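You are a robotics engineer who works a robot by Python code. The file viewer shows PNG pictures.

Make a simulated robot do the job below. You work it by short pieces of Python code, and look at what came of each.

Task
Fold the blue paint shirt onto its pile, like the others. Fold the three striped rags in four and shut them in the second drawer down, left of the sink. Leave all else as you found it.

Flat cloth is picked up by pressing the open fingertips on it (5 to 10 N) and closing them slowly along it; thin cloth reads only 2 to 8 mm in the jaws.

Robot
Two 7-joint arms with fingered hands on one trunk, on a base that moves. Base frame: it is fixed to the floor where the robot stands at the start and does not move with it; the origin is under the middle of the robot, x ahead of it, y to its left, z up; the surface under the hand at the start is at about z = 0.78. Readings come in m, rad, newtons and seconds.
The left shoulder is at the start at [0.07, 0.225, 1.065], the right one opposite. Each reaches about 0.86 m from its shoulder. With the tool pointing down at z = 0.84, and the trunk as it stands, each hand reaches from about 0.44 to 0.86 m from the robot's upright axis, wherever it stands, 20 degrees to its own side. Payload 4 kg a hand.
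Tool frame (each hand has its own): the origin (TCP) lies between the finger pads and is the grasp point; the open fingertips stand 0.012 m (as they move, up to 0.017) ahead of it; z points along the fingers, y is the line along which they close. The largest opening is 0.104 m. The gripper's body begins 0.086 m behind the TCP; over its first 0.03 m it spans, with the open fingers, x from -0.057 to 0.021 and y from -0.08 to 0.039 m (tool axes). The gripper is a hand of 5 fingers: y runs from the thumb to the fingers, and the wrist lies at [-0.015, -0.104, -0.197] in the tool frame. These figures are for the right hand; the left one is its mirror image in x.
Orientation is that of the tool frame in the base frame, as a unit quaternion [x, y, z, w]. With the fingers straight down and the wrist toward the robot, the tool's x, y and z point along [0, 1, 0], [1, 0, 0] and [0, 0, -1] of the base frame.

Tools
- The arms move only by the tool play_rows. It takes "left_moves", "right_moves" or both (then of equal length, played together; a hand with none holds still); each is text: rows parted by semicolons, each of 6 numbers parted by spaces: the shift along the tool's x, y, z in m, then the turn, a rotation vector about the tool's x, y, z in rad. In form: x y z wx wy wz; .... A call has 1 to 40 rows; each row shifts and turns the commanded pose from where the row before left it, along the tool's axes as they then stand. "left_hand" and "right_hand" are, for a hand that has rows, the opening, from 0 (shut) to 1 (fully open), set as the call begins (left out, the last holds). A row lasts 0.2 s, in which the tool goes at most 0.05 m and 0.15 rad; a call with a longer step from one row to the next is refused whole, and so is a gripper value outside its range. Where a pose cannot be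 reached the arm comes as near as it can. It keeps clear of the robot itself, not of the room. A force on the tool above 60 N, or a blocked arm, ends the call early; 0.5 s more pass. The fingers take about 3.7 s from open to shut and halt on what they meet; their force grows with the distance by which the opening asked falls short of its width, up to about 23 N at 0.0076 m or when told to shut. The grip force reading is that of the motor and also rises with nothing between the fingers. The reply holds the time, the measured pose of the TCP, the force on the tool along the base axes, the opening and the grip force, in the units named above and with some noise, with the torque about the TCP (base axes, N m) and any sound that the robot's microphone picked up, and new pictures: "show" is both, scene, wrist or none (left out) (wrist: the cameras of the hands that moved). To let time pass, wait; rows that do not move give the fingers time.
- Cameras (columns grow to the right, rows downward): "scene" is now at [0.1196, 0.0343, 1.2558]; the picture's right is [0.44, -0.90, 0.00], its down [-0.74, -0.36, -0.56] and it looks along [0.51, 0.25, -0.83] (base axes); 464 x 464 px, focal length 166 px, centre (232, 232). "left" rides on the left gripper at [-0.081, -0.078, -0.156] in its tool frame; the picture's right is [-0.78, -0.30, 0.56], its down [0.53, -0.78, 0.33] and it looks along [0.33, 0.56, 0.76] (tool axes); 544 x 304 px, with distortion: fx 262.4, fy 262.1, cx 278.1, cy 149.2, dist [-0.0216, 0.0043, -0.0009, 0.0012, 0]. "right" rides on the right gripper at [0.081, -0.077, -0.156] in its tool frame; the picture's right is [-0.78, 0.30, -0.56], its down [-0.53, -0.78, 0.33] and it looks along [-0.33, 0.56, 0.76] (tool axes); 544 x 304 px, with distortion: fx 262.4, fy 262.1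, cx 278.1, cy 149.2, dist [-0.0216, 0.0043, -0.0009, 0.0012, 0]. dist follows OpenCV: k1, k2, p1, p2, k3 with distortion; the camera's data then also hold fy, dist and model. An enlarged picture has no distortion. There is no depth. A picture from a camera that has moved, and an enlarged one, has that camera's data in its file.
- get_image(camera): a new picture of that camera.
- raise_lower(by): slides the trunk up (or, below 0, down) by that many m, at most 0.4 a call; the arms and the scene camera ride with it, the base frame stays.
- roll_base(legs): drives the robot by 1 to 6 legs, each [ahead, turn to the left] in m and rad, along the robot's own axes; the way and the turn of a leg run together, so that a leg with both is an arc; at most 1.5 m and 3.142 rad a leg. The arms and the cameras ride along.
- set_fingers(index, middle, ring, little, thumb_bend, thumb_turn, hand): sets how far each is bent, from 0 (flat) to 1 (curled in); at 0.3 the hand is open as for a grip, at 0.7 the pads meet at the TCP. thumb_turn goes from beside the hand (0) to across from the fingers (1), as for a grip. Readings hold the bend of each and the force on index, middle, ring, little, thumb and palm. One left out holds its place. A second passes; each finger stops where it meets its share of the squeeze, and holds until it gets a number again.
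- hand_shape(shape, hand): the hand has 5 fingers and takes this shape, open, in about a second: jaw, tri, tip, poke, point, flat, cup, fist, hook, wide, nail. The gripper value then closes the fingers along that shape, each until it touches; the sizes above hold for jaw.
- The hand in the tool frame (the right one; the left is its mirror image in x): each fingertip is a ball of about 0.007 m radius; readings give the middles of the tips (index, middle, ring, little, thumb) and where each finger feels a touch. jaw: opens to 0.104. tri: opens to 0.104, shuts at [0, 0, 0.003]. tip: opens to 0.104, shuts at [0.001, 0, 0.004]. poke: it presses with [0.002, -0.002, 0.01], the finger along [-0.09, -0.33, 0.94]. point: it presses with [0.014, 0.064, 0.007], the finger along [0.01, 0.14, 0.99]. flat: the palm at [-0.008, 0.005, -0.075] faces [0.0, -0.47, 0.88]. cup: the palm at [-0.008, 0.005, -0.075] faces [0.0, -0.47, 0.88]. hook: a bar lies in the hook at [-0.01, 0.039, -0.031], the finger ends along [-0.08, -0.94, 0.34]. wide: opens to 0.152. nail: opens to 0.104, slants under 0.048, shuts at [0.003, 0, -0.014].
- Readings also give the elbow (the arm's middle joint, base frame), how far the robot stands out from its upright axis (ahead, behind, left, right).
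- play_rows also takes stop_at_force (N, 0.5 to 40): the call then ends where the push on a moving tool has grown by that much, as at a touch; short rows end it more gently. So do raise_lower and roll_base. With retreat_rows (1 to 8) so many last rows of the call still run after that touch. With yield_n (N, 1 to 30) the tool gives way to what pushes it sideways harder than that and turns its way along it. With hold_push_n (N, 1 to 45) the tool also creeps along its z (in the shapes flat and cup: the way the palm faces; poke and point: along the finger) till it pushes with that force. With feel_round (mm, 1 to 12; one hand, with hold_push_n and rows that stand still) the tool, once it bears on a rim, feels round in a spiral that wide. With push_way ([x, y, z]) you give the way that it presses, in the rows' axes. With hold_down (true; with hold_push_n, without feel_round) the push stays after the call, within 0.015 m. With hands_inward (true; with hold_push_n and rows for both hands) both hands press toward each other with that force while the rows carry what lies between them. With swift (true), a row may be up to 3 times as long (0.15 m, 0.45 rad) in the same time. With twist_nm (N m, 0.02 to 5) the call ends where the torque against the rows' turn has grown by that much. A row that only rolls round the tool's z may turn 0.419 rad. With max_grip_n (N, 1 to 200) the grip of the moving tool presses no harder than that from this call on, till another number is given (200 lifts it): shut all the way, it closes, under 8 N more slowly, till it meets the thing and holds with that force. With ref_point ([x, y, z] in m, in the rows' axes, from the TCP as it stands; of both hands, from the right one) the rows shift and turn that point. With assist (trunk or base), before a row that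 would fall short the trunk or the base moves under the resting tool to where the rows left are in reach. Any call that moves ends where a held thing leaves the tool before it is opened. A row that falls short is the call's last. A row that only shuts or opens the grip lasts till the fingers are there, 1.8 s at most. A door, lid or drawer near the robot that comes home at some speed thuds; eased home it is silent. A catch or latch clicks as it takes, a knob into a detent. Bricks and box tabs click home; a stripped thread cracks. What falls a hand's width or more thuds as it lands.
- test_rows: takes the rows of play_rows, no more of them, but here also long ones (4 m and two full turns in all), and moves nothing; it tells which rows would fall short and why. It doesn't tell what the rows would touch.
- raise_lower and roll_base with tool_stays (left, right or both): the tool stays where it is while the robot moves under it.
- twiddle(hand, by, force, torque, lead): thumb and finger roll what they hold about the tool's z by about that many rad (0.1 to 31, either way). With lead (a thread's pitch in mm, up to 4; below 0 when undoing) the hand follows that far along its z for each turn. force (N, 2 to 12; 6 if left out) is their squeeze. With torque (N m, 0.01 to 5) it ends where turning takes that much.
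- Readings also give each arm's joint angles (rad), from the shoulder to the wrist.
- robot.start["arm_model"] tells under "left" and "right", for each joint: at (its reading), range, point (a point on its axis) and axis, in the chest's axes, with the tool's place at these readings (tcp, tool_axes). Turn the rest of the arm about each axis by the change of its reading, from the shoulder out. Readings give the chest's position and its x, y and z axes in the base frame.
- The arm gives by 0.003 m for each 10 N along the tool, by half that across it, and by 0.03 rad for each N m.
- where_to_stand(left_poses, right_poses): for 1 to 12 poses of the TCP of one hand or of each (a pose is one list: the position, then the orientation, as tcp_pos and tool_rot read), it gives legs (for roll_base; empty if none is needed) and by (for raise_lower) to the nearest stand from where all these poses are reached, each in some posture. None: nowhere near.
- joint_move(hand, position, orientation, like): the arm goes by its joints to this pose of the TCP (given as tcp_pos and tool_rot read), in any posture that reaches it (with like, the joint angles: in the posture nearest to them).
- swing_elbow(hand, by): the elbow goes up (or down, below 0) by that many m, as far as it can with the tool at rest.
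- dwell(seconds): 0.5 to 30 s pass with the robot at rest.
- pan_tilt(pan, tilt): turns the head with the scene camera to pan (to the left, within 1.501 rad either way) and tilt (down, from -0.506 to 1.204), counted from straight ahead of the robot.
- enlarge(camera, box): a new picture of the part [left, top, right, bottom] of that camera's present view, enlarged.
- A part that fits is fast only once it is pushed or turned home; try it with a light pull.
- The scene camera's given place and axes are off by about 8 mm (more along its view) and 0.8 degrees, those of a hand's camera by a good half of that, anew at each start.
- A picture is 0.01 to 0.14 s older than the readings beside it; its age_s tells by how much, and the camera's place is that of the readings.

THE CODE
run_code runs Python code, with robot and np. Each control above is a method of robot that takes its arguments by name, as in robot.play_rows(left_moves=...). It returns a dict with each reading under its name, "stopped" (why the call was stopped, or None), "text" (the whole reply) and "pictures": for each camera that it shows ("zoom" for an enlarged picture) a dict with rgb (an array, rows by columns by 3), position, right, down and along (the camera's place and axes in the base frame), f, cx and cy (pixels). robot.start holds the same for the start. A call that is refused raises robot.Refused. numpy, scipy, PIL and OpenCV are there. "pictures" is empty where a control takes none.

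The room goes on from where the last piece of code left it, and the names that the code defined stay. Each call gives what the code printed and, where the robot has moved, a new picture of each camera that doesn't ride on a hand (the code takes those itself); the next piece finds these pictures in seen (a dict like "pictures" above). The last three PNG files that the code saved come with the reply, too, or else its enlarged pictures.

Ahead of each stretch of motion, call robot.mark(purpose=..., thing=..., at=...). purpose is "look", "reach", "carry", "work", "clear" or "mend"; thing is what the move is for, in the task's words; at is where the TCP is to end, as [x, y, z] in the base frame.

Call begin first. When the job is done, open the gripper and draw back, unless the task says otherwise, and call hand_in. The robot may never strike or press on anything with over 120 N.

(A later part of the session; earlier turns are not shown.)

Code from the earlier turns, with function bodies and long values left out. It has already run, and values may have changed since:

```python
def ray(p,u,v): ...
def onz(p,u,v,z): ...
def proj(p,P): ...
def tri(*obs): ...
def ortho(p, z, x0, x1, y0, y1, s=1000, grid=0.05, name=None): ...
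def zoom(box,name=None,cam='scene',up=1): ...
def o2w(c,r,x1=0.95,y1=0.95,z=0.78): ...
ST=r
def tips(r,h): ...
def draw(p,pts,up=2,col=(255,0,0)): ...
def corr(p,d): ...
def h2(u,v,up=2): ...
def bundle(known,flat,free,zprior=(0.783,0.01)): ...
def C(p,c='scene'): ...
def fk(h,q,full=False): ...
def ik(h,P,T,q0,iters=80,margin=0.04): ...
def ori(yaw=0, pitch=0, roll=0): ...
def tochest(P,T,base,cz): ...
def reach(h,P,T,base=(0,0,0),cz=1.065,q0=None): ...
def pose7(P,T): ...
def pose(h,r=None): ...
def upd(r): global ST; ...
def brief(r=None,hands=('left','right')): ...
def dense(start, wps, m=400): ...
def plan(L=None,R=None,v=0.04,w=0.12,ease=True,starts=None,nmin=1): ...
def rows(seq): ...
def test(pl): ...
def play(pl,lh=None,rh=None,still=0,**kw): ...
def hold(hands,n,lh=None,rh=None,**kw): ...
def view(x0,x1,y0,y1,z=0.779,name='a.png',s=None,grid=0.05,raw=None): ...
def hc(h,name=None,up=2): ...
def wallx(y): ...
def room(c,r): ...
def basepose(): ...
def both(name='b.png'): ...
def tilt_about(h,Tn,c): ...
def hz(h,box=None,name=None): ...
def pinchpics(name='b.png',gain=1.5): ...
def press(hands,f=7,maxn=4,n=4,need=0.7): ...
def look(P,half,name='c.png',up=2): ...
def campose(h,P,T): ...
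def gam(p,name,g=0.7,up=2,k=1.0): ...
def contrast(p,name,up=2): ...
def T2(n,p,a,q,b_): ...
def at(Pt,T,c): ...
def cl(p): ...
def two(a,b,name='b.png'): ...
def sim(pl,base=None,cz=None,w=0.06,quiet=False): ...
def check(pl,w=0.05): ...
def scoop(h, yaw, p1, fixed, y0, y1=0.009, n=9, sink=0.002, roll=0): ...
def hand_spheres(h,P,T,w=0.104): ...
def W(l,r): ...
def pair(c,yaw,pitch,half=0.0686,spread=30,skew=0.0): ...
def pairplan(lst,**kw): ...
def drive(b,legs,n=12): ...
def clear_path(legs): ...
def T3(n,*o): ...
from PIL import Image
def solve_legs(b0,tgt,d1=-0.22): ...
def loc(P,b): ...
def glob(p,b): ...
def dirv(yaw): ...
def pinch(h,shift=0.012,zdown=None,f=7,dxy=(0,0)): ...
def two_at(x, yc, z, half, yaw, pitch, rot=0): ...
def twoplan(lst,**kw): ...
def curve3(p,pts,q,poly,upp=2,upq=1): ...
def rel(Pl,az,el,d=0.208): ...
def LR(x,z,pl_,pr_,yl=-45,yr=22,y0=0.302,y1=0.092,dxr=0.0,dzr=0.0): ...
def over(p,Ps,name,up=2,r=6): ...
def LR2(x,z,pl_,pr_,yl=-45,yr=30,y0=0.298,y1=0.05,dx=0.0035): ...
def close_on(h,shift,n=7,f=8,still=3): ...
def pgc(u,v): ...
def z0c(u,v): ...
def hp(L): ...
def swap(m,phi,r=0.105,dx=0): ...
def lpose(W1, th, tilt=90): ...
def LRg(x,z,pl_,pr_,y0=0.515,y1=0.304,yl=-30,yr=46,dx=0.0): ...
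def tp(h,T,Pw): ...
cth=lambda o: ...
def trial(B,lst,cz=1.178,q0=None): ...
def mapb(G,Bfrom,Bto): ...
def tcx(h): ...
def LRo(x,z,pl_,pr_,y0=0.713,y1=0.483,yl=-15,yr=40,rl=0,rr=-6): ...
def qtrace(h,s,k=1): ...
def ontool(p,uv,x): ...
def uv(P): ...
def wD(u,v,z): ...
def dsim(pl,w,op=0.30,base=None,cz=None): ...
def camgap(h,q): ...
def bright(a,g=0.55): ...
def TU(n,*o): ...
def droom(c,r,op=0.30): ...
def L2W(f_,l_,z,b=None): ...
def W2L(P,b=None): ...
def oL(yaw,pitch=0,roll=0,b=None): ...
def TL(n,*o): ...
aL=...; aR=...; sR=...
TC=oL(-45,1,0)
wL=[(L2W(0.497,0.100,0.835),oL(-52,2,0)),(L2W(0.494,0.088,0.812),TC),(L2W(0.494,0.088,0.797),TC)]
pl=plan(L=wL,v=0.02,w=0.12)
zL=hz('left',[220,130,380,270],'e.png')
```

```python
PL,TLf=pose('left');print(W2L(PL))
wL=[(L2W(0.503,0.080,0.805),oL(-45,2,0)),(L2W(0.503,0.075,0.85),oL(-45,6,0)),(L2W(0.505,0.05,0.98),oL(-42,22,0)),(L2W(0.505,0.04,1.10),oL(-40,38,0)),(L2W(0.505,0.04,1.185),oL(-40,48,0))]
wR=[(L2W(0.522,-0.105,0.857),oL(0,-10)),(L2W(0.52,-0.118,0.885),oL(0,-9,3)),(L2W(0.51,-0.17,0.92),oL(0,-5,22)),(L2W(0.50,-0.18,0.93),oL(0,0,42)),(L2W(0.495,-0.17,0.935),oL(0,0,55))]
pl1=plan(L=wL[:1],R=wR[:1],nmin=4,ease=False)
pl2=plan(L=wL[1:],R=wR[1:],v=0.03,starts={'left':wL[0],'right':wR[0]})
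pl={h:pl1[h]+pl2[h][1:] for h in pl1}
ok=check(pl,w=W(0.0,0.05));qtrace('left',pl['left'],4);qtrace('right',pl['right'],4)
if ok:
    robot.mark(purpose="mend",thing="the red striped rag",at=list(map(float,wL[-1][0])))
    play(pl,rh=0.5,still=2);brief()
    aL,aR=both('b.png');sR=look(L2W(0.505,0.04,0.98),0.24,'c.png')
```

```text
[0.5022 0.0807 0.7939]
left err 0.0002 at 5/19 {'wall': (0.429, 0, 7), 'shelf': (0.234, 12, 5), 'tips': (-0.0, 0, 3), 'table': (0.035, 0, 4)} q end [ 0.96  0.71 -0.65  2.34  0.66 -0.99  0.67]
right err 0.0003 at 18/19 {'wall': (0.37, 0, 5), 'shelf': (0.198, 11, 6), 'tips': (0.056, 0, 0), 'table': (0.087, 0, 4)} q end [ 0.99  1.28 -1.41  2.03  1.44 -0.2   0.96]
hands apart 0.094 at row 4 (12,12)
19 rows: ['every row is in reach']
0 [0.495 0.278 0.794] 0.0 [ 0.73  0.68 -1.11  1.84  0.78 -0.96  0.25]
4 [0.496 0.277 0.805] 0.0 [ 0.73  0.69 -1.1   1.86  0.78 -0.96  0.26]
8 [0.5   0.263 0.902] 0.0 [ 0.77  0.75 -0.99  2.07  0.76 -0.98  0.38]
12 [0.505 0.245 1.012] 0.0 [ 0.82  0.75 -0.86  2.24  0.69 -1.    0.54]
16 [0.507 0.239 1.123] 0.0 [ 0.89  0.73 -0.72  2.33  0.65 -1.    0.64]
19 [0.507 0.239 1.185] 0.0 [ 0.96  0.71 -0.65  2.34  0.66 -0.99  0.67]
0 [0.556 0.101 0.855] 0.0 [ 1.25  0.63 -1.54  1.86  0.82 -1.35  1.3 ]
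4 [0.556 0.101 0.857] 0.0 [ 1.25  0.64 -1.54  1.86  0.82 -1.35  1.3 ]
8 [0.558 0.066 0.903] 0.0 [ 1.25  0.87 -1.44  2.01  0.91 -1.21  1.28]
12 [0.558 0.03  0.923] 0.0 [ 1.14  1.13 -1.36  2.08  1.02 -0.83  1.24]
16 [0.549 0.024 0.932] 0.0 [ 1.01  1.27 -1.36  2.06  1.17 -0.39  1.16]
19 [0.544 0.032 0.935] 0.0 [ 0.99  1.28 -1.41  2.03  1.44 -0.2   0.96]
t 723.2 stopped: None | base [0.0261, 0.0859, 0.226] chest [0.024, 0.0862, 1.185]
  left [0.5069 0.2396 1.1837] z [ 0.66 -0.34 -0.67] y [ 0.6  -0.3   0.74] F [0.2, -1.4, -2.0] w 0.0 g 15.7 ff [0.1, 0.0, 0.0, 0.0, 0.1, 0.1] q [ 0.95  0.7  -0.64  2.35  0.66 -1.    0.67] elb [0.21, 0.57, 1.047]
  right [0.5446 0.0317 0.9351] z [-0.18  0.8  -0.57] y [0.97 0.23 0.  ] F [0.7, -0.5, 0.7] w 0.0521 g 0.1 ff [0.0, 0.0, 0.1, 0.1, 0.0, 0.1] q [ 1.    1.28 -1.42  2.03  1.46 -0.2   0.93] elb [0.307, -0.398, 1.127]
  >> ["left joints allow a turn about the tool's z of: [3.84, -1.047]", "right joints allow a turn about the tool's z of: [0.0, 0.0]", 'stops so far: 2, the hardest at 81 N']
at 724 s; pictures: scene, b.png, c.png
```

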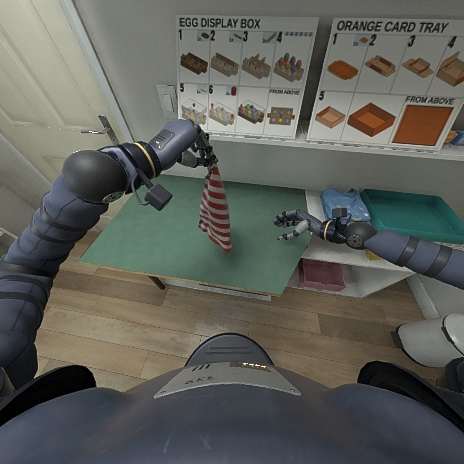

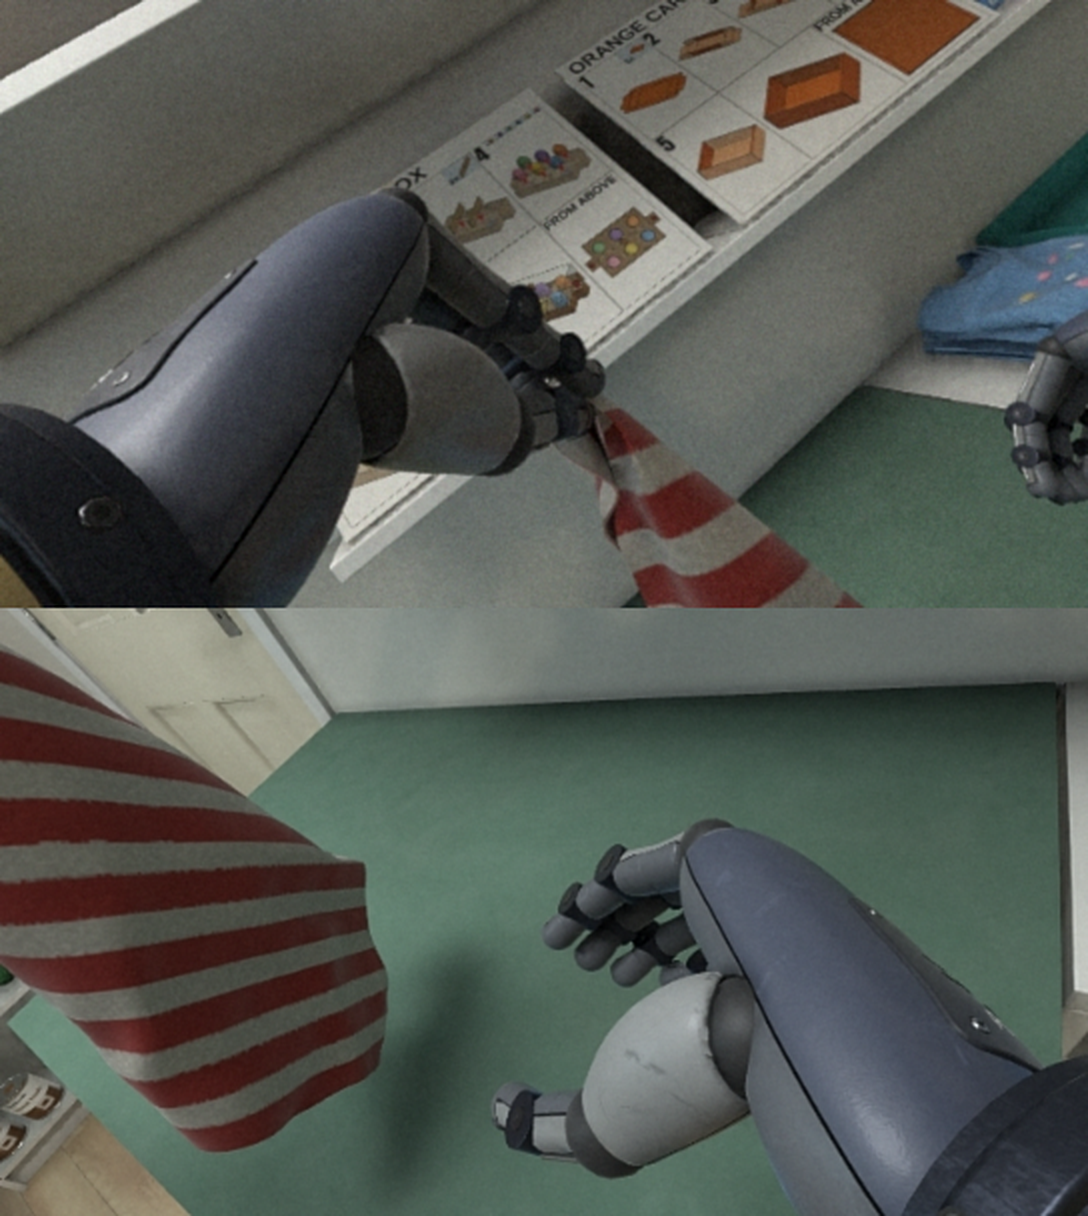

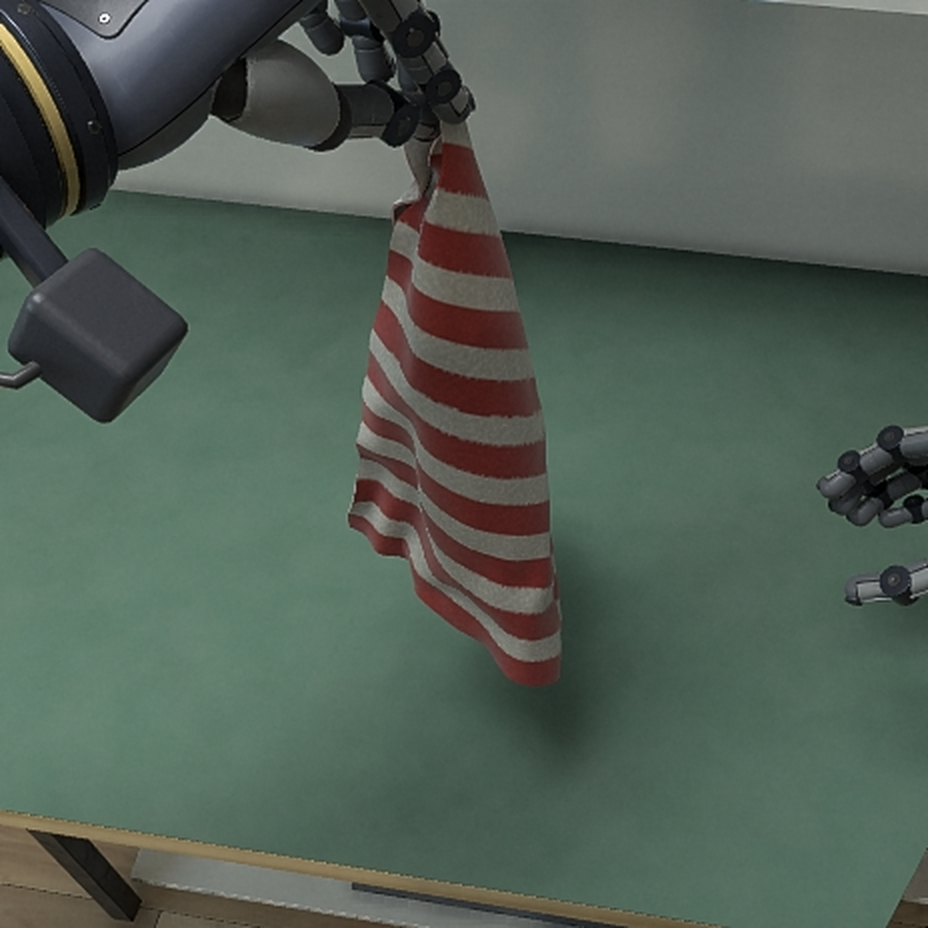

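```python
aR=hc('right');sR=look(L2W(0.505,0.04,0.98),0.24,'c.png')
TL('ridge low',(sR,(545,685)),(aR,(212,542)))
PL=pose('left')[0];o,d=ray(sR,*h2(350,520))
for t in np.arange(0.50,0.66,0.02): print(W2L(o+t*d),round(np.linalg.norm(o+t*d-PL),3))
o,d=ray(aR,*h2(378,462))
for t in np.arange(0.24,0.40,0.02): print('B',W2L(o+t*d),round(np.linalg.norm(o+t*d-PL),3))
wL=[(L2W(0.49,0.04,1.185),oL(-80,44,0)),(L2W(0.475,0.04,1.185),oL(-120,40,0))]
pl=plan(L=wL,v=0.03,w=0.11)
ok=check(pl,w=W(0.0,0.05));qtrace('left',pl['left'],3)
```

```text
ridge low [ 0.4211 -0.0016  0.8979] [0.0026, 0.0026]
[0.4499 0.0902 1.005 ] 0.193
[0.4624 0.0939 0.9898] 0.206
[0.4749 0.0975 0.9746] 0.219
[0.4874 0.1012 0.9594] 0.233
[0.4998 0.1048 0.9442] 0.248
[0.5123 0.1084 0.929 ] 0.264
[0.5248 0.1121 0.9138] 0.28
[0.5373 0.1157 0.8986] 0.297
[0.5498 0.1194 0.8835] 0.314
B [ 0.467  -0.0926  0.9173] 0.3
B [ 0.4709 -0.0793  0.9029] 0.307
B [ 0.4747 -0.066   0.8885] 0.315
B [ 0.4786 -0.0526  0.8741] 0.324
B [ 0.4825 -0.0393  0.8597] 0.335
B [ 0.4864 -0.026   0.8453] 0.345
B [ 0.4903 -0.0126  0.8309] 0.357
B [0.4942 0.0007 0.8165] 0.37
B [0.4981 0.014  0.8021] 0.383
left err 0.0002 at 6/15 {'wall': (0.384, 15, 11), 'shelf': (0.176, 15, 11), 'tips': (0.386, 1, 3), 'table': (0.249, 0, 13)} q end [ 1.25  0.41 -0.69  1.33  2.35 -1.63 -0.97]
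hands apart 0.269 at row 15 (1,12)
15 rows: ['every row is in reach']
0 [0.507 0.24  1.184] 0.0 [ 0.95  0.7  -0.64  2.35  0.66 -1.    0.67]
3 [0.502 0.238 1.184] 0.0 [ 1.01  0.83 -0.68  2.22  1.14 -0.74  0.32]
6 [0.495 0.236 1.185] 0.0 [ 1.06  0.81 -0.68  2.01  1.8  -0.77 -0.31]
9 [0.489 0.235 1.185] 0.0 [ 1.09  0.67 -0.63  1.77  2.11 -1.08 -0.67]
12 [0.483 0.233 1.185] 0.0 [ 1.17  0.52 -0.65  1.52  2.27 -1.4  -0.86]
15 [0.478 0.232 1.185] 0.0 [ 1.25  0.41 -0.69  1.33  2.35 -1.63 -0.97]
at 728 s; pictures: scene, c.png
```

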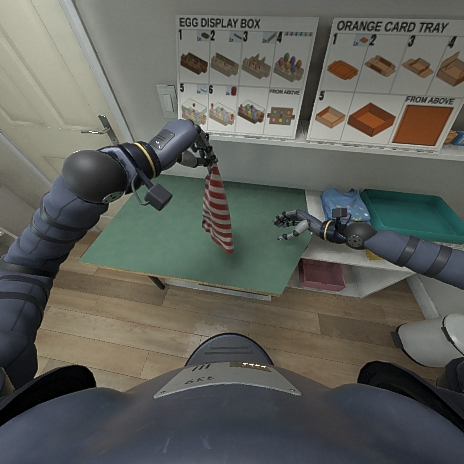

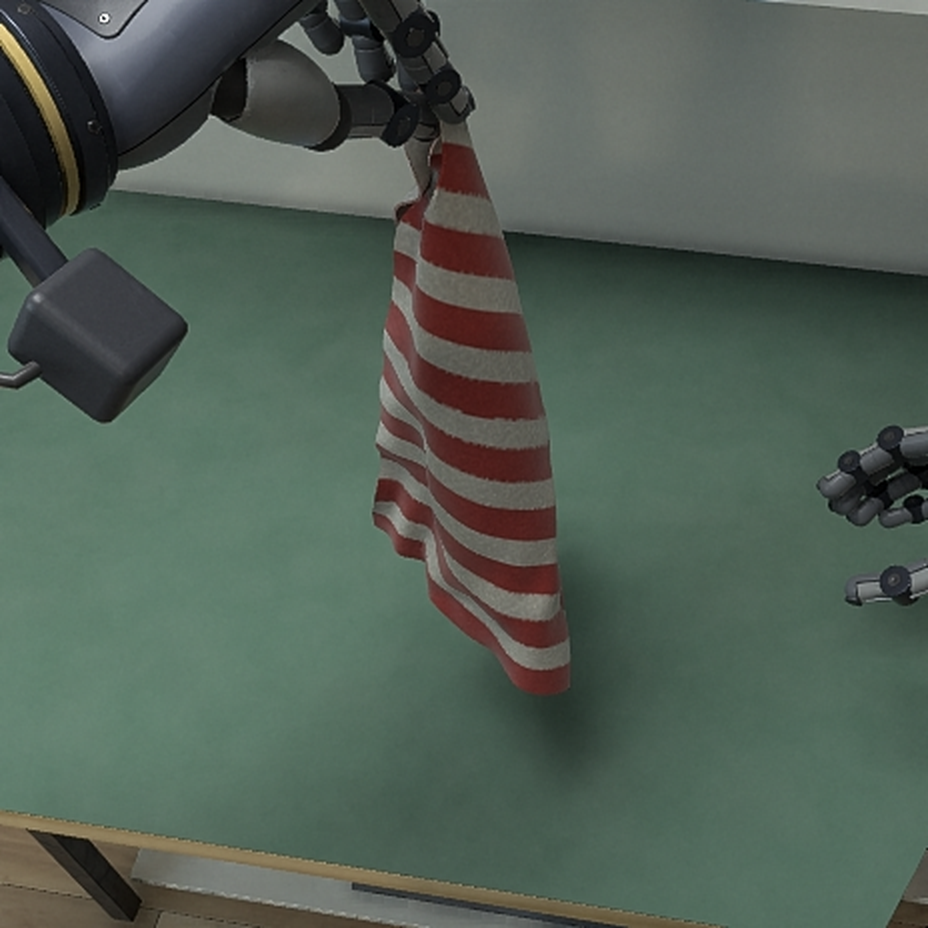

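```python
if ok:
    robot.mark(purpose="mend",thing="the red striped rag",at=list(map(float,wL[-1][0])))
    play(pl);brief(hands=('left',))
    import time; time.sleep(3.5)
    aL,aR=both('b.png');sR=look(L2W(0.48,0.03,0.98),0.24,'c.png')
```

```text
t 731.7 stopped: None | base [0.0261, 0.0859, 0.226] chest [0.024, 0.0863, 1.1857]
  left [0.4773 0.232  1.1849] z [-0.19 -0.62 -0.76] y [-0.23 -0.73  0.65] F [0.5, 0.7, 0.1] w 0.0 g 15.9 ff [0.1, 0.0, 0.0, 0.0, 0.0, 0.0] q [ 1.24  0.41 -0.67  1.33  2.34 -1.64 -0.96] elb [0.303, 0.504, 1.1]
  >> ["left joints allow a turn about the tool's z of: [0.698, -4.189]", 'stops so far: 2, the hardest at 81 N']
at 732 s; pictures: scene, b.png, c.png
```

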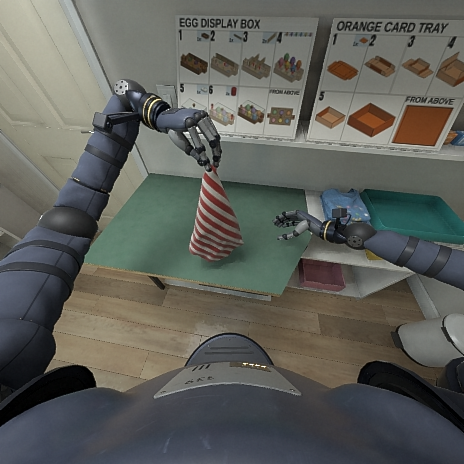

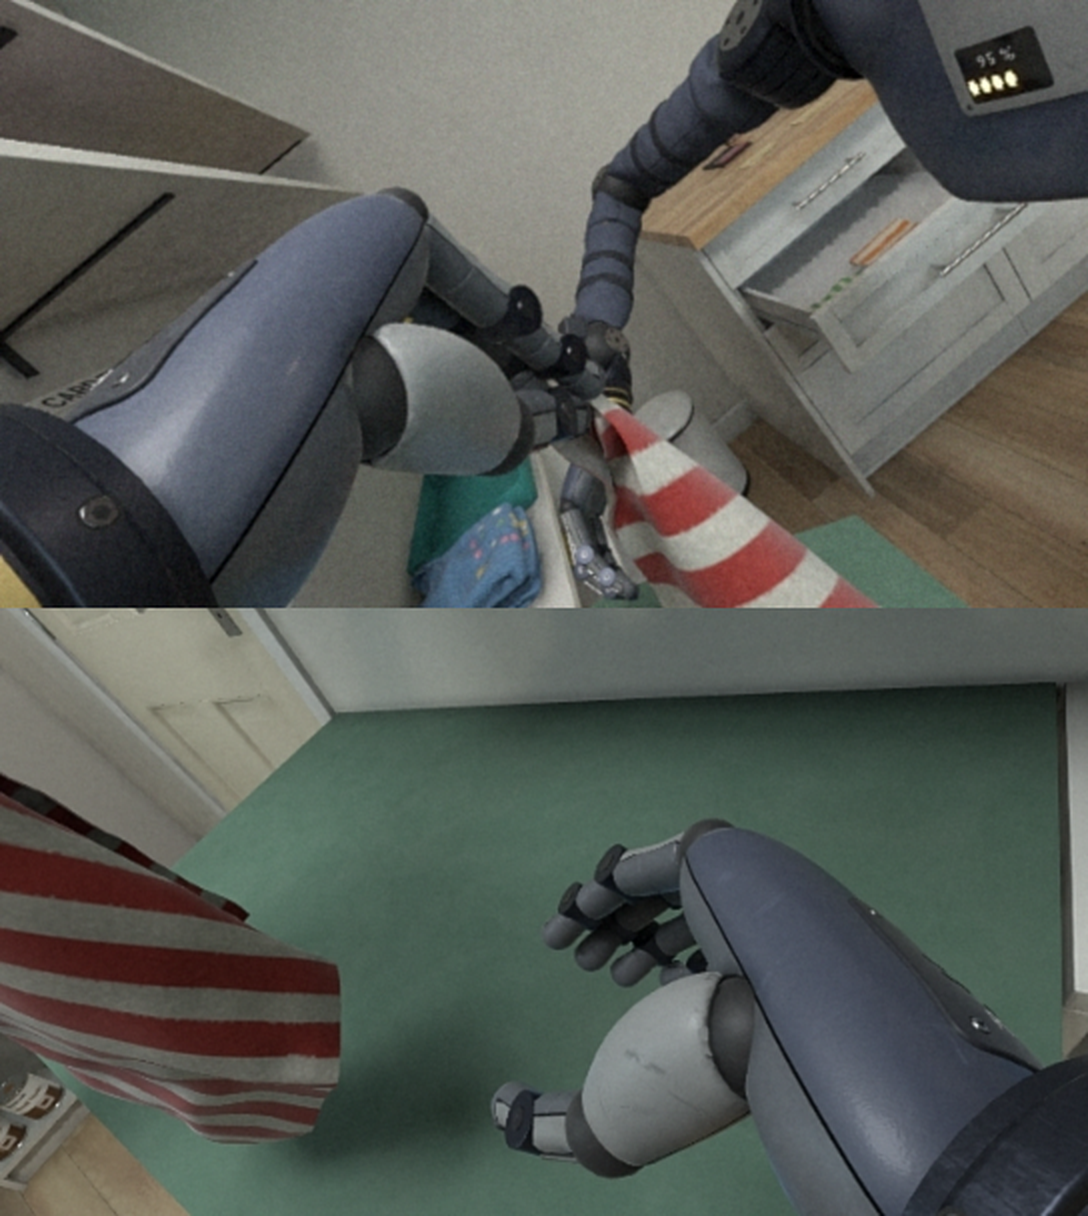

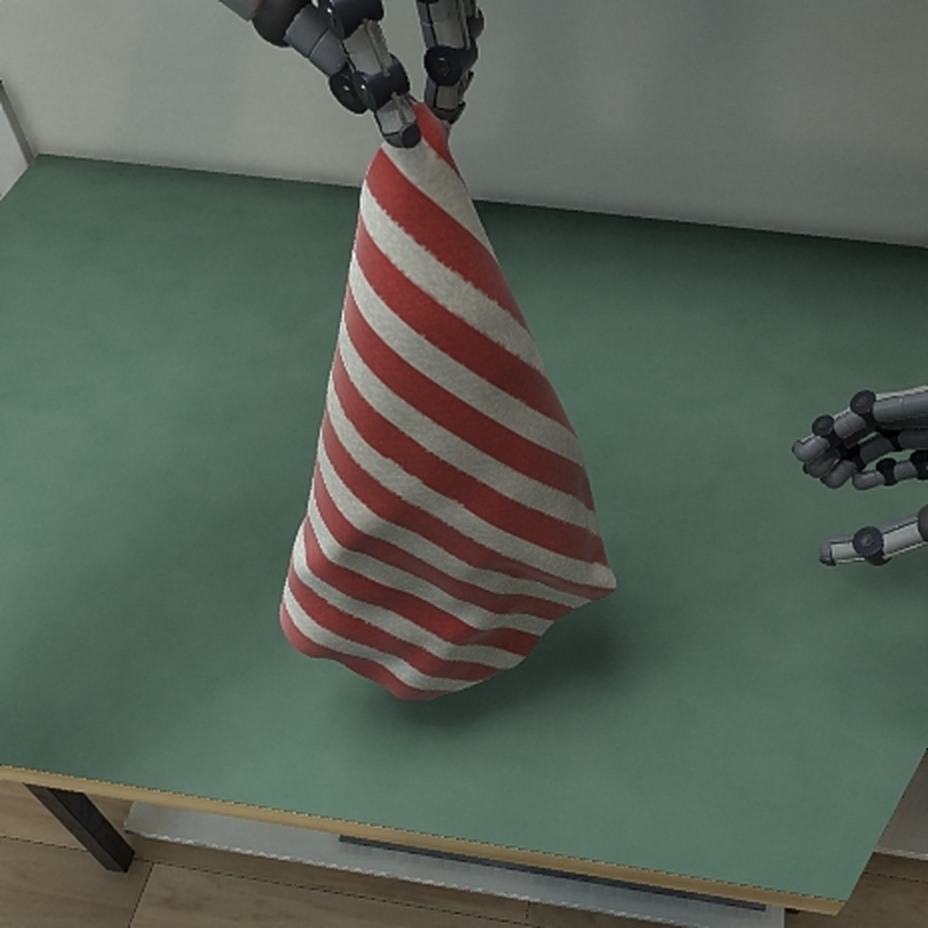

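```python
time.sleep(3.5)
zR=C(robot.enlarge(camera='right',box=[0,70,220,290])['pictures']['zoom']);Image.fromarray(bright(zR['rgb'],0.7)).resize((1088,614),Image.LANCZOS).save('e.png')
sR=look(L2W(0.48,0.03,0.98),0.24,'c.png');aR=hc('right','b.png');print(ST['clock'],W2L(aR['position']))
PL=pose('left')[0]
o,d=ray(aR,*h2(247,309))
for t in np.arange(0.20,0.38,0.02): print('A',W2L(o+t*d),round(np.linalg.norm(o+t*d-PL),3),np.round(proj(sR,o+t*d)[0]*2))
TL('right fold low',(sR,(615,588)),(aR,(338,478)))
```

```text
731.7 [ 0.4203 -0.2527  1.09  ]
A [ 0.4831 -0.0857  0.9995] 0.224 [694. 438.]
A [ 0.4894 -0.069   0.9905] 0.223 [659. 440.]
A [ 0.4957 -0.0523  0.9814] 0.224 [624. 443.]
A [ 0.502  -0.0356  0.9724] 0.227 [591. 445.]
A [ 0.5082 -0.019   0.9633] 0.232 [560. 448.]
A [ 0.5145 -0.0023  0.9543] 0.238 [529. 450.]
A [0.5208 0.0144 0.9452] 0.245 [500. 452.]
A [0.5271 0.0311 0.9362] 0.254 [472. 454.]
A [0.5333 0.0478 0.9271] 0.265 [444. 456.]
right fold low [ 0.4625 -0.0514  0.8928] [0.0004, 0.0004]
at 732 s; pictures: e.png, c.png, b.png
```

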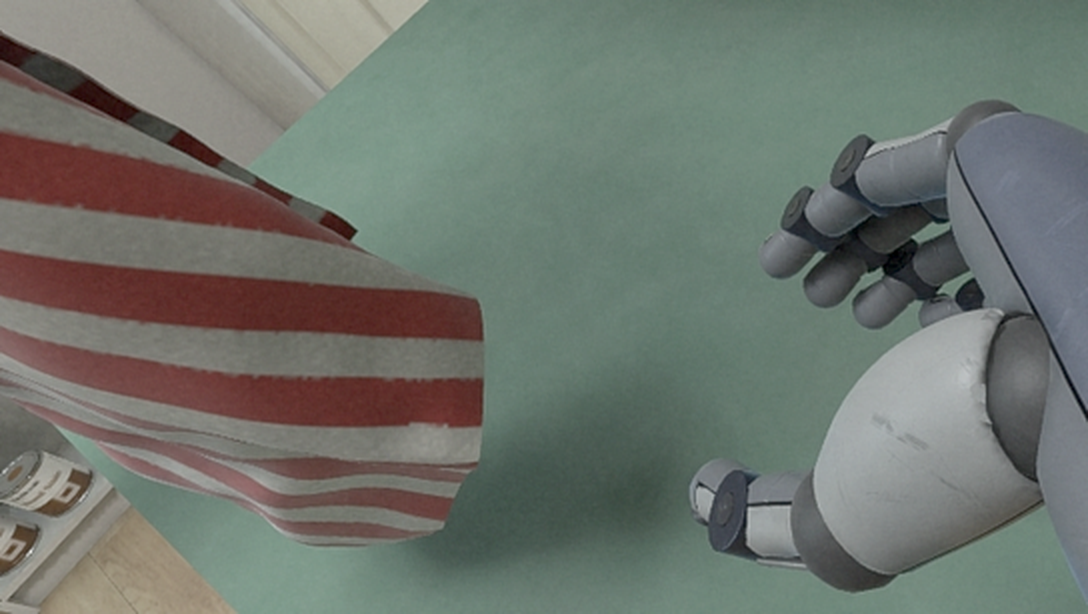

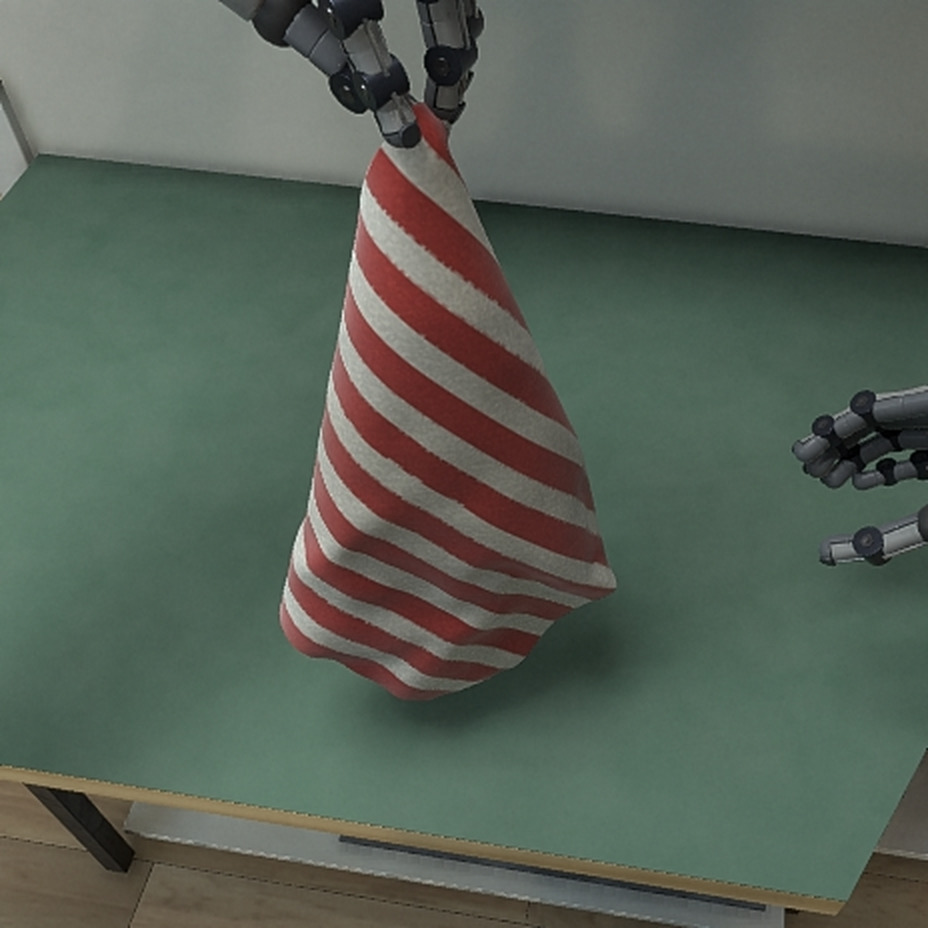

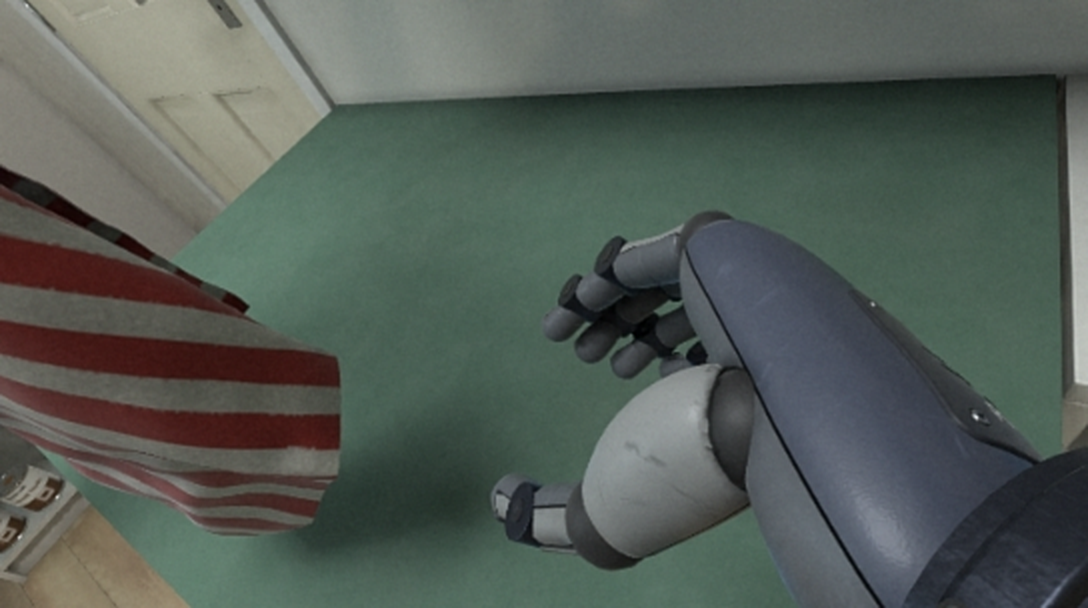

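```python
aR0=aR
TA=oL(45,0,65);Ag=L2W(0.522,0.042,0.946)
pre=Ag-0.075*TA[:,2]
print(W2L(pre))
wR=[(L2W(0.555,-0.105,0.96),oL(24,0,60)),(pre,TA)]
pl=plan(R=wR,v=0.03,w=0.11)
ok=check(pl,w=W(0.0,0.04));qtrace('right',pl['right']+[(Ag,TA)],3)
for c,r_ in hand_spheres('right',Ag,TA,0.04): print(W2L(c),r_)
if ok:
    robot.mark(purpose="mend",thing="the red striped rag",at=list(map(float,Ag)))
    play(pl,rh=0.36);brief(hands=('right',))
    aR=hc('right','b.png');sR=look(L2W(0.50,0.02,0.97),0.16,'c.png')
```

```text
[ 0.5701 -0.0061  0.9777]
right err 0.0003 at 7/9 {'wall': (0.276, 9, 11), 'shelf': (0.079, 9, 11), 'tips': (0.121, 0, 2), 'table': (0.131, 0, 5)} q end [ 1.13  0.44 -1.15  1.05  2.32 -1.16 -0.14]
hands apart 0.166 at row 9 (2,12)
9 rows: ['every row is in reach']
0 [0.545 0.032 0.935] 0.0 [ 1.    1.28 -1.42  2.03  1.46 -0.2   0.93]
3 [0.581 0.076 0.951] 0.0 [ 0.96  1.03 -1.19  1.7   2.15 -0.56  0.18]
6 [0.588 0.147 0.968] 0.0 [ 1.05  0.71 -1.14  1.35  2.27 -0.93 -0.02]
9 [0.581 0.209 0.978] 0.0 [ 1.13  0.44 -1.15  1.05  2.32 -1.16 -0.14]
10 [0.523 0.245 0.946] 0.0 [ 1.04  0.46 -1.2   1.26  2.26 -0.97 -0.08]
[0.5367 0.0654 0.9497] 0.008
[0.5488 0.0534 0.9202] 0.008
[0.5655 0.0367 0.9146] 0.008
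[0.5003 0.0255 0.9443] 0.009
[0.5734 0.0521 0.9662] 0.013
[0.5903 0.0352 0.9267] 0.013
[0.5974 0.002  0.984 ] 0.022
[ 0.6093 -0.01    0.9478] 0.021
[ 0.5237 -0.0332  0.9714] 0.018
[ 0.579  -0.0574  0.981 ] 0.036
[ 0.5763 -0.1113  0.9979] 0.037
[ 0.5792 -0.1623  1.0157] 0.043
[ 0.5439 -0.1001  1.0949] 0.029
t 734.7 stopped: None | base [0.0261, 0.0859, 0.226] chest [0.0239, 0.0861, 1.1853]
  right [0.5804 0.2092 0.9782] z [-0.77  0.48 -0.42] y [ 0.53  0.85 -0.  ] F [-0.9, 1.1, -1.4] w 0.0362 g 0.0 ff [0.0, 0.0, 0.0, 0.1, 0.0, 0.0] q [ 1.14  0.45 -1.18  1.05  2.35 -1.14 -0.14] elb [0.445, -0.178, 1.066]
  >> ["right joints allow a turn about the tool's z of: [1.92, -0.698]", 'stops so far: 2, the hardest at 81 N']
at 735 s; pictures: scene, b.png, c.png
```

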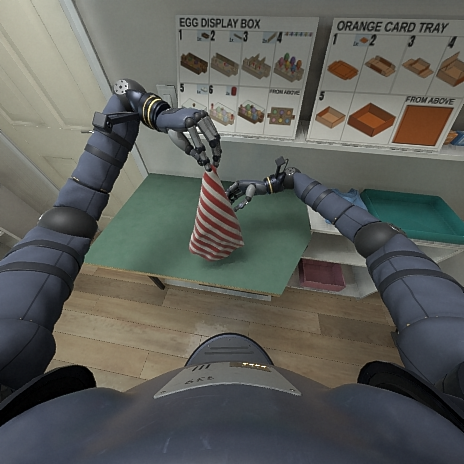

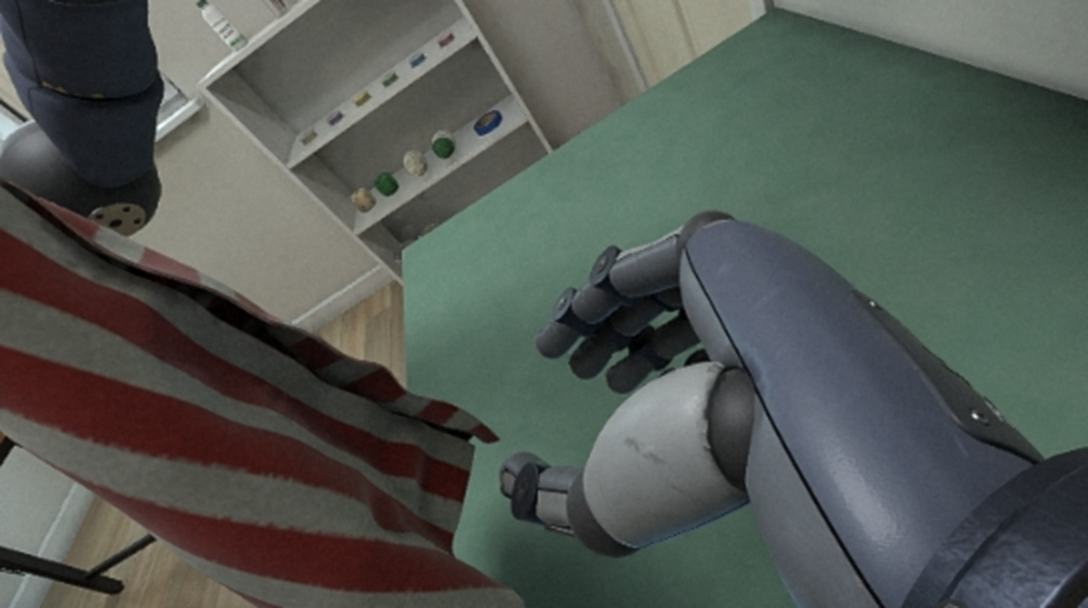

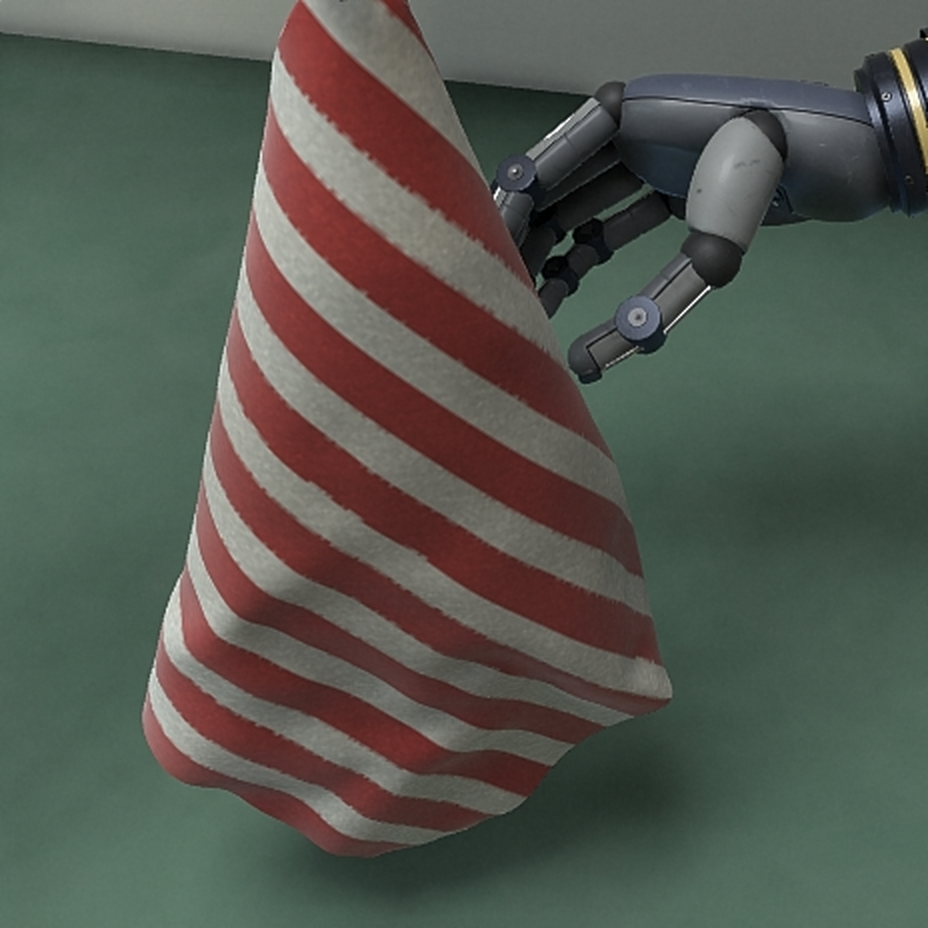

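```python
zR=C(robot.enlarge(camera='right',box=[120,140,290,304])['pictures']['zoom']);Image.fromarray(bright(zR['rgb'],0.6)).resize((1088,614),Image.LANCZOS).save('e.png')
A3=TL('A',(aR0,(248,307)),(aR,(498,440)))
TL('A edge w/r 1',(aR0,(219,292)),(aR,(459,408)))
TL('A edge r/w 2',(aR0,(180,268)),(aR,(408,391)))
PL=pose('left')[0];o,d=ray(aR,*h2(474,446))
for t in np.arange(0.24,0.32,0.01): print('D',W2L(o+t*d),round(np.linalg.norm(o+t*d-PL),3),np.round(proj(aR0,o+t*d)[0]*2))
P,T=pose('right');print('A in tool',T.T@(A3-P))
```

```text
A [0.5312 0.0389 0.9325] [0.0002, 0.0002]
A edge w/r 1 [0.5283 0.0488 0.9501] [0.0042, 0.0042]
A edge r/w 2 [0.5219 0.0429 0.9784] [0.006, 0.006]
D [0.5264 0.0269 0.9517] 0.239 [230. 292.]
D [0.5237 0.0336 0.9448] 0.245 [228. 304.]
D [0.5209 0.0403 0.9379] 0.251 [227. 315.]
D [0.5181 0.047  0.931 ] 0.257 [226. 325.]
D [0.5153 0.0537 0.9242] 0.264 [225. 336.]
D [0.5125 0.0604 0.9173] 0.271 [224. 345.]
D [0.5098 0.0671 0.9104] 0.278 [223. 355.]
D [0.507  0.0738 0.9035] 0.285 [222. 364.]
D [0.5042 0.0805 0.8966] 0.292 [221. 372.]
A in tool [-0.0167  0.0038  0.0725]
at 735 s; pictures: e.png
```

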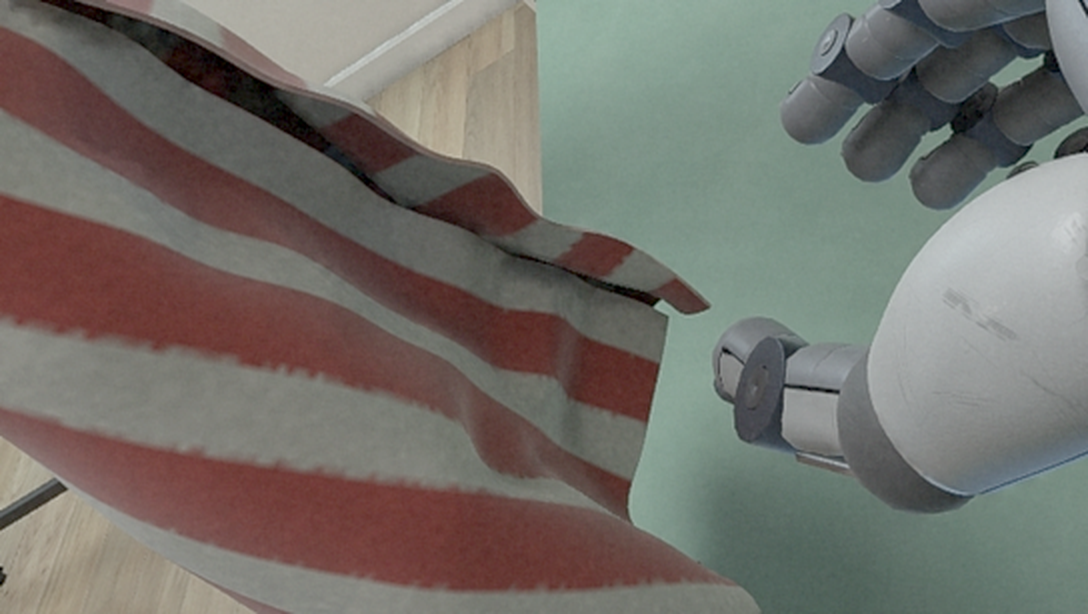

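```python
P,T=pose('right')
wR=[(P+T@[0.002,0.009,0.04],T),(P+T@[0.003,0.008,0.080],T)]
pl=plan(R=wR,v=0.014)
robot.mark(purpose="mend",thing="the red striped rag",at=list(map(float,wR[-1][0])))
play(pl,rh=0.24);brief(hands=('right',))
zR=C(robot.enlarge(camera='right',box=[170,130,340,290])['pictures']['zoom']);Image.fromarray(bright(zR['rgb'],0.6)).resize((1088,614),Image.LANCZOS).save('e.png')
sR=look(L2W(0.50,0.02,0.97),0.16,'c.png')
```

```text
t 737.0 stopped: None | base [0.0261, 0.0859, 0.226] chest [0.024, 0.0864, 1.1854]
  right [0.5225 0.2552 0.9461] z [-0.77  0.48 -0.42] y [0.53 0.85 0.  ] F [-1.2, -0.3, -0.1] w 0.025 g 0.1 ff [0.0, 0.0, 0.0, 0.0, 0.0, 0.1] q [ 1.06  0.44 -1.24  1.25  2.29 -0.94 -0.08] elb [0.434, -0.177, 1.042]
  >> ["right joints allow a turn about the tool's z of: [2.269, -1.047]", 'stops so far: 2, the hardest at 81 N']
at 737 s; pictures: scene, e.png, c.png
```

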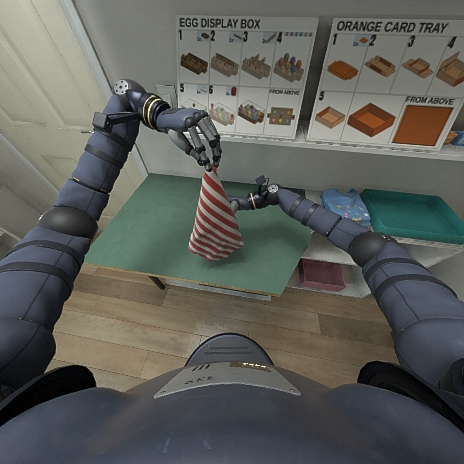

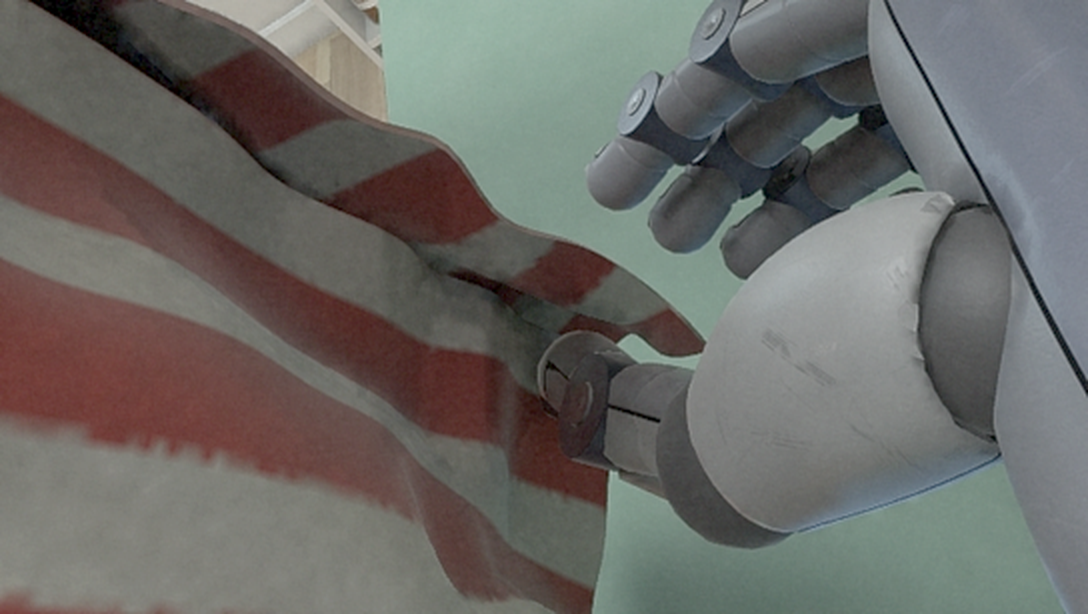

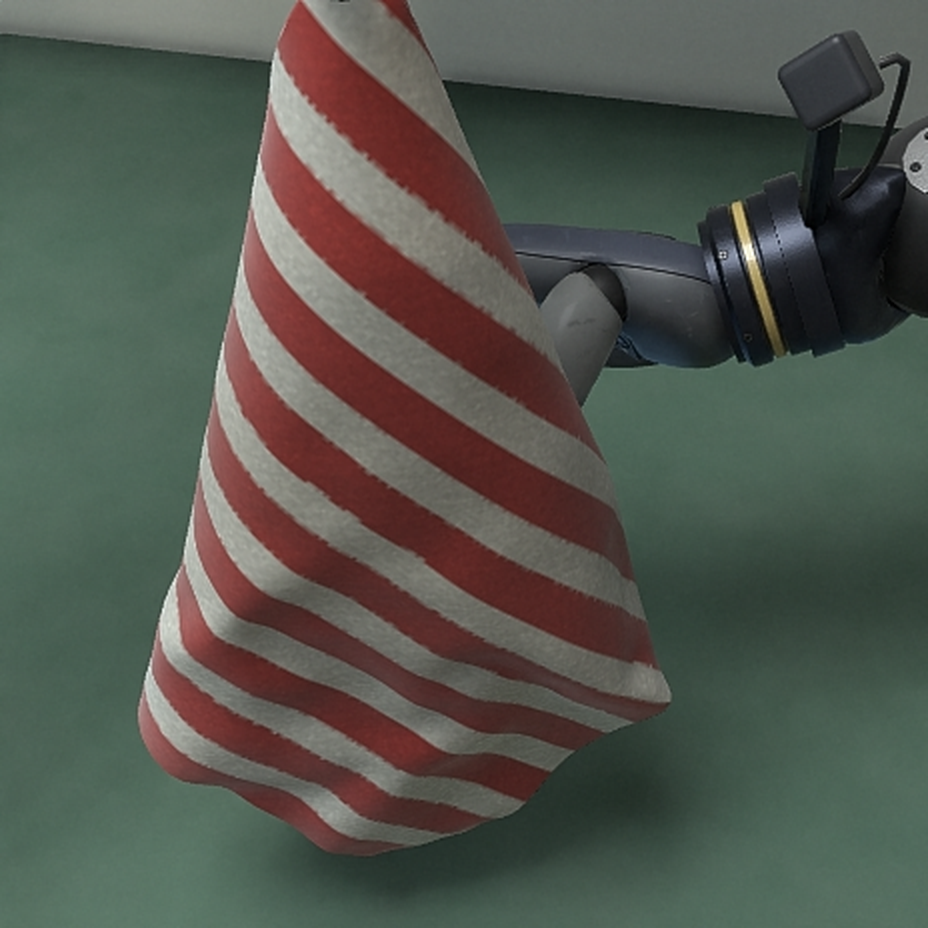

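```python
P,T=pose('right');print(T.T@(A3-P),proj(zR,A3)[0]*2)
for c in ([0,0,0.003],[0,-0.004,0.003],[0,-0.008,0.003],[0.006,0,0.004],[-0.011,0,0.004]): print(c,proj(zR,P+T@c)[0]*2)
for q in ((705,352),(672,305),(612,265),(555,240),(500,218)):
    o,d=ray(zR,*h2(*q));o=T.T@(o-P);d=T.T@d
    print(q,[np.round(o+d*(y-o[1])/d[1],3) for y in (-0.002,-0.005,-0.008)])
```

```text
[-0.0186 -0.0045 -0.0077] [699.981  358.4572]
[0, 0, 0.003] [598.6324 301.0376]
[0, -0.004, 0.003] [592.1683 320.166 ]
[0, -0.008, 0.003] [585.5481 339.7563]
[0.006, 0, 0.004] [571.079  287.5128]
[-0.011, 0, 0.004] [639.7704 327.4208]
(705, 352) [array([-0.02 , -0.002, -0.006]), array([-0.016, -0.005, -0.013]), array([-0.011, -0.008, -0.019])]
(672, 305) [array([-0.004, -0.002, -0.016]), array([-0.   , -0.005, -0.022]), array([ 0.004, -0.008, -0.028])]
(612, 265) [array([ 0.011, -0.002, -0.017]), array([ 0.014, -0.005, -0.023]), array([ 0.017, -0.008, -0.03 ])]
(555, 240) [array([ 0.021, -0.002, -0.014]), array([ 0.024, -0.005, -0.021]), array([ 0.026, -0.008, -0.027])]
(500, 218) [array([ 0.03 , -0.002, -0.011]), array([ 0.033, -0.005, -0.017]), array([ 0.035, -0.008, -0.023])]
at 737 s; pictures: none, as the robot has not moved
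```

```python
hold(['right'],7,rh=0);brief(hands=('right',));print(ST['right_fingertips'])
zR=C(robot.enlarge(camera='right',box=[170,130,340,290])['pictures']['zoom']);Image.fromarray(bright(zR['rgb'],0.6)).resize((1088,614),Image.LANCZOS).save('e.png')
print(np.linalg.norm(pose('left')[0]-pose('right')[0]),W2L(pose('left')[0]),W2L(pose('right')[0]))
```

```text
t 740.0 stopped: None | base [0.0261, 0.0859, 0.226] chest [0.024, 0.0864, 1.1854]
  right [0.5227 0.2553 0.9464] z [-0.77  0.48 -0.42] y [0.53 0.85 0.  ] F [-1.2, -0.3, 0.0] w 0.0 g 23.2 ff [0.0, 0.1, 0.0, 0.0, 0.0, 0.0] q [ 1.06  0.44 -1.24  1.25  2.29 -0.94 -0.08] elb [0.434, -0.177, 1.042]
  >> ["right joints allow a turn about the tool's z of: [2.269, -1.047]", 'stops so far: 2, the hardest at 81 N']
[[0.0059, 0.0027, 0.0038], [-0.0118, -0.002, 0.0027], [-0.0278, 0.0006, 0.0004], [-0.0419, 0.0016, -0.0117], [-0.0011, -0.0072, 0.003]]
0.24321805031699426 [0.4749 0.0399 1.1843] [0.5239 0.0523 0.9464]
at 740 s; pictures: scene, e.png
```

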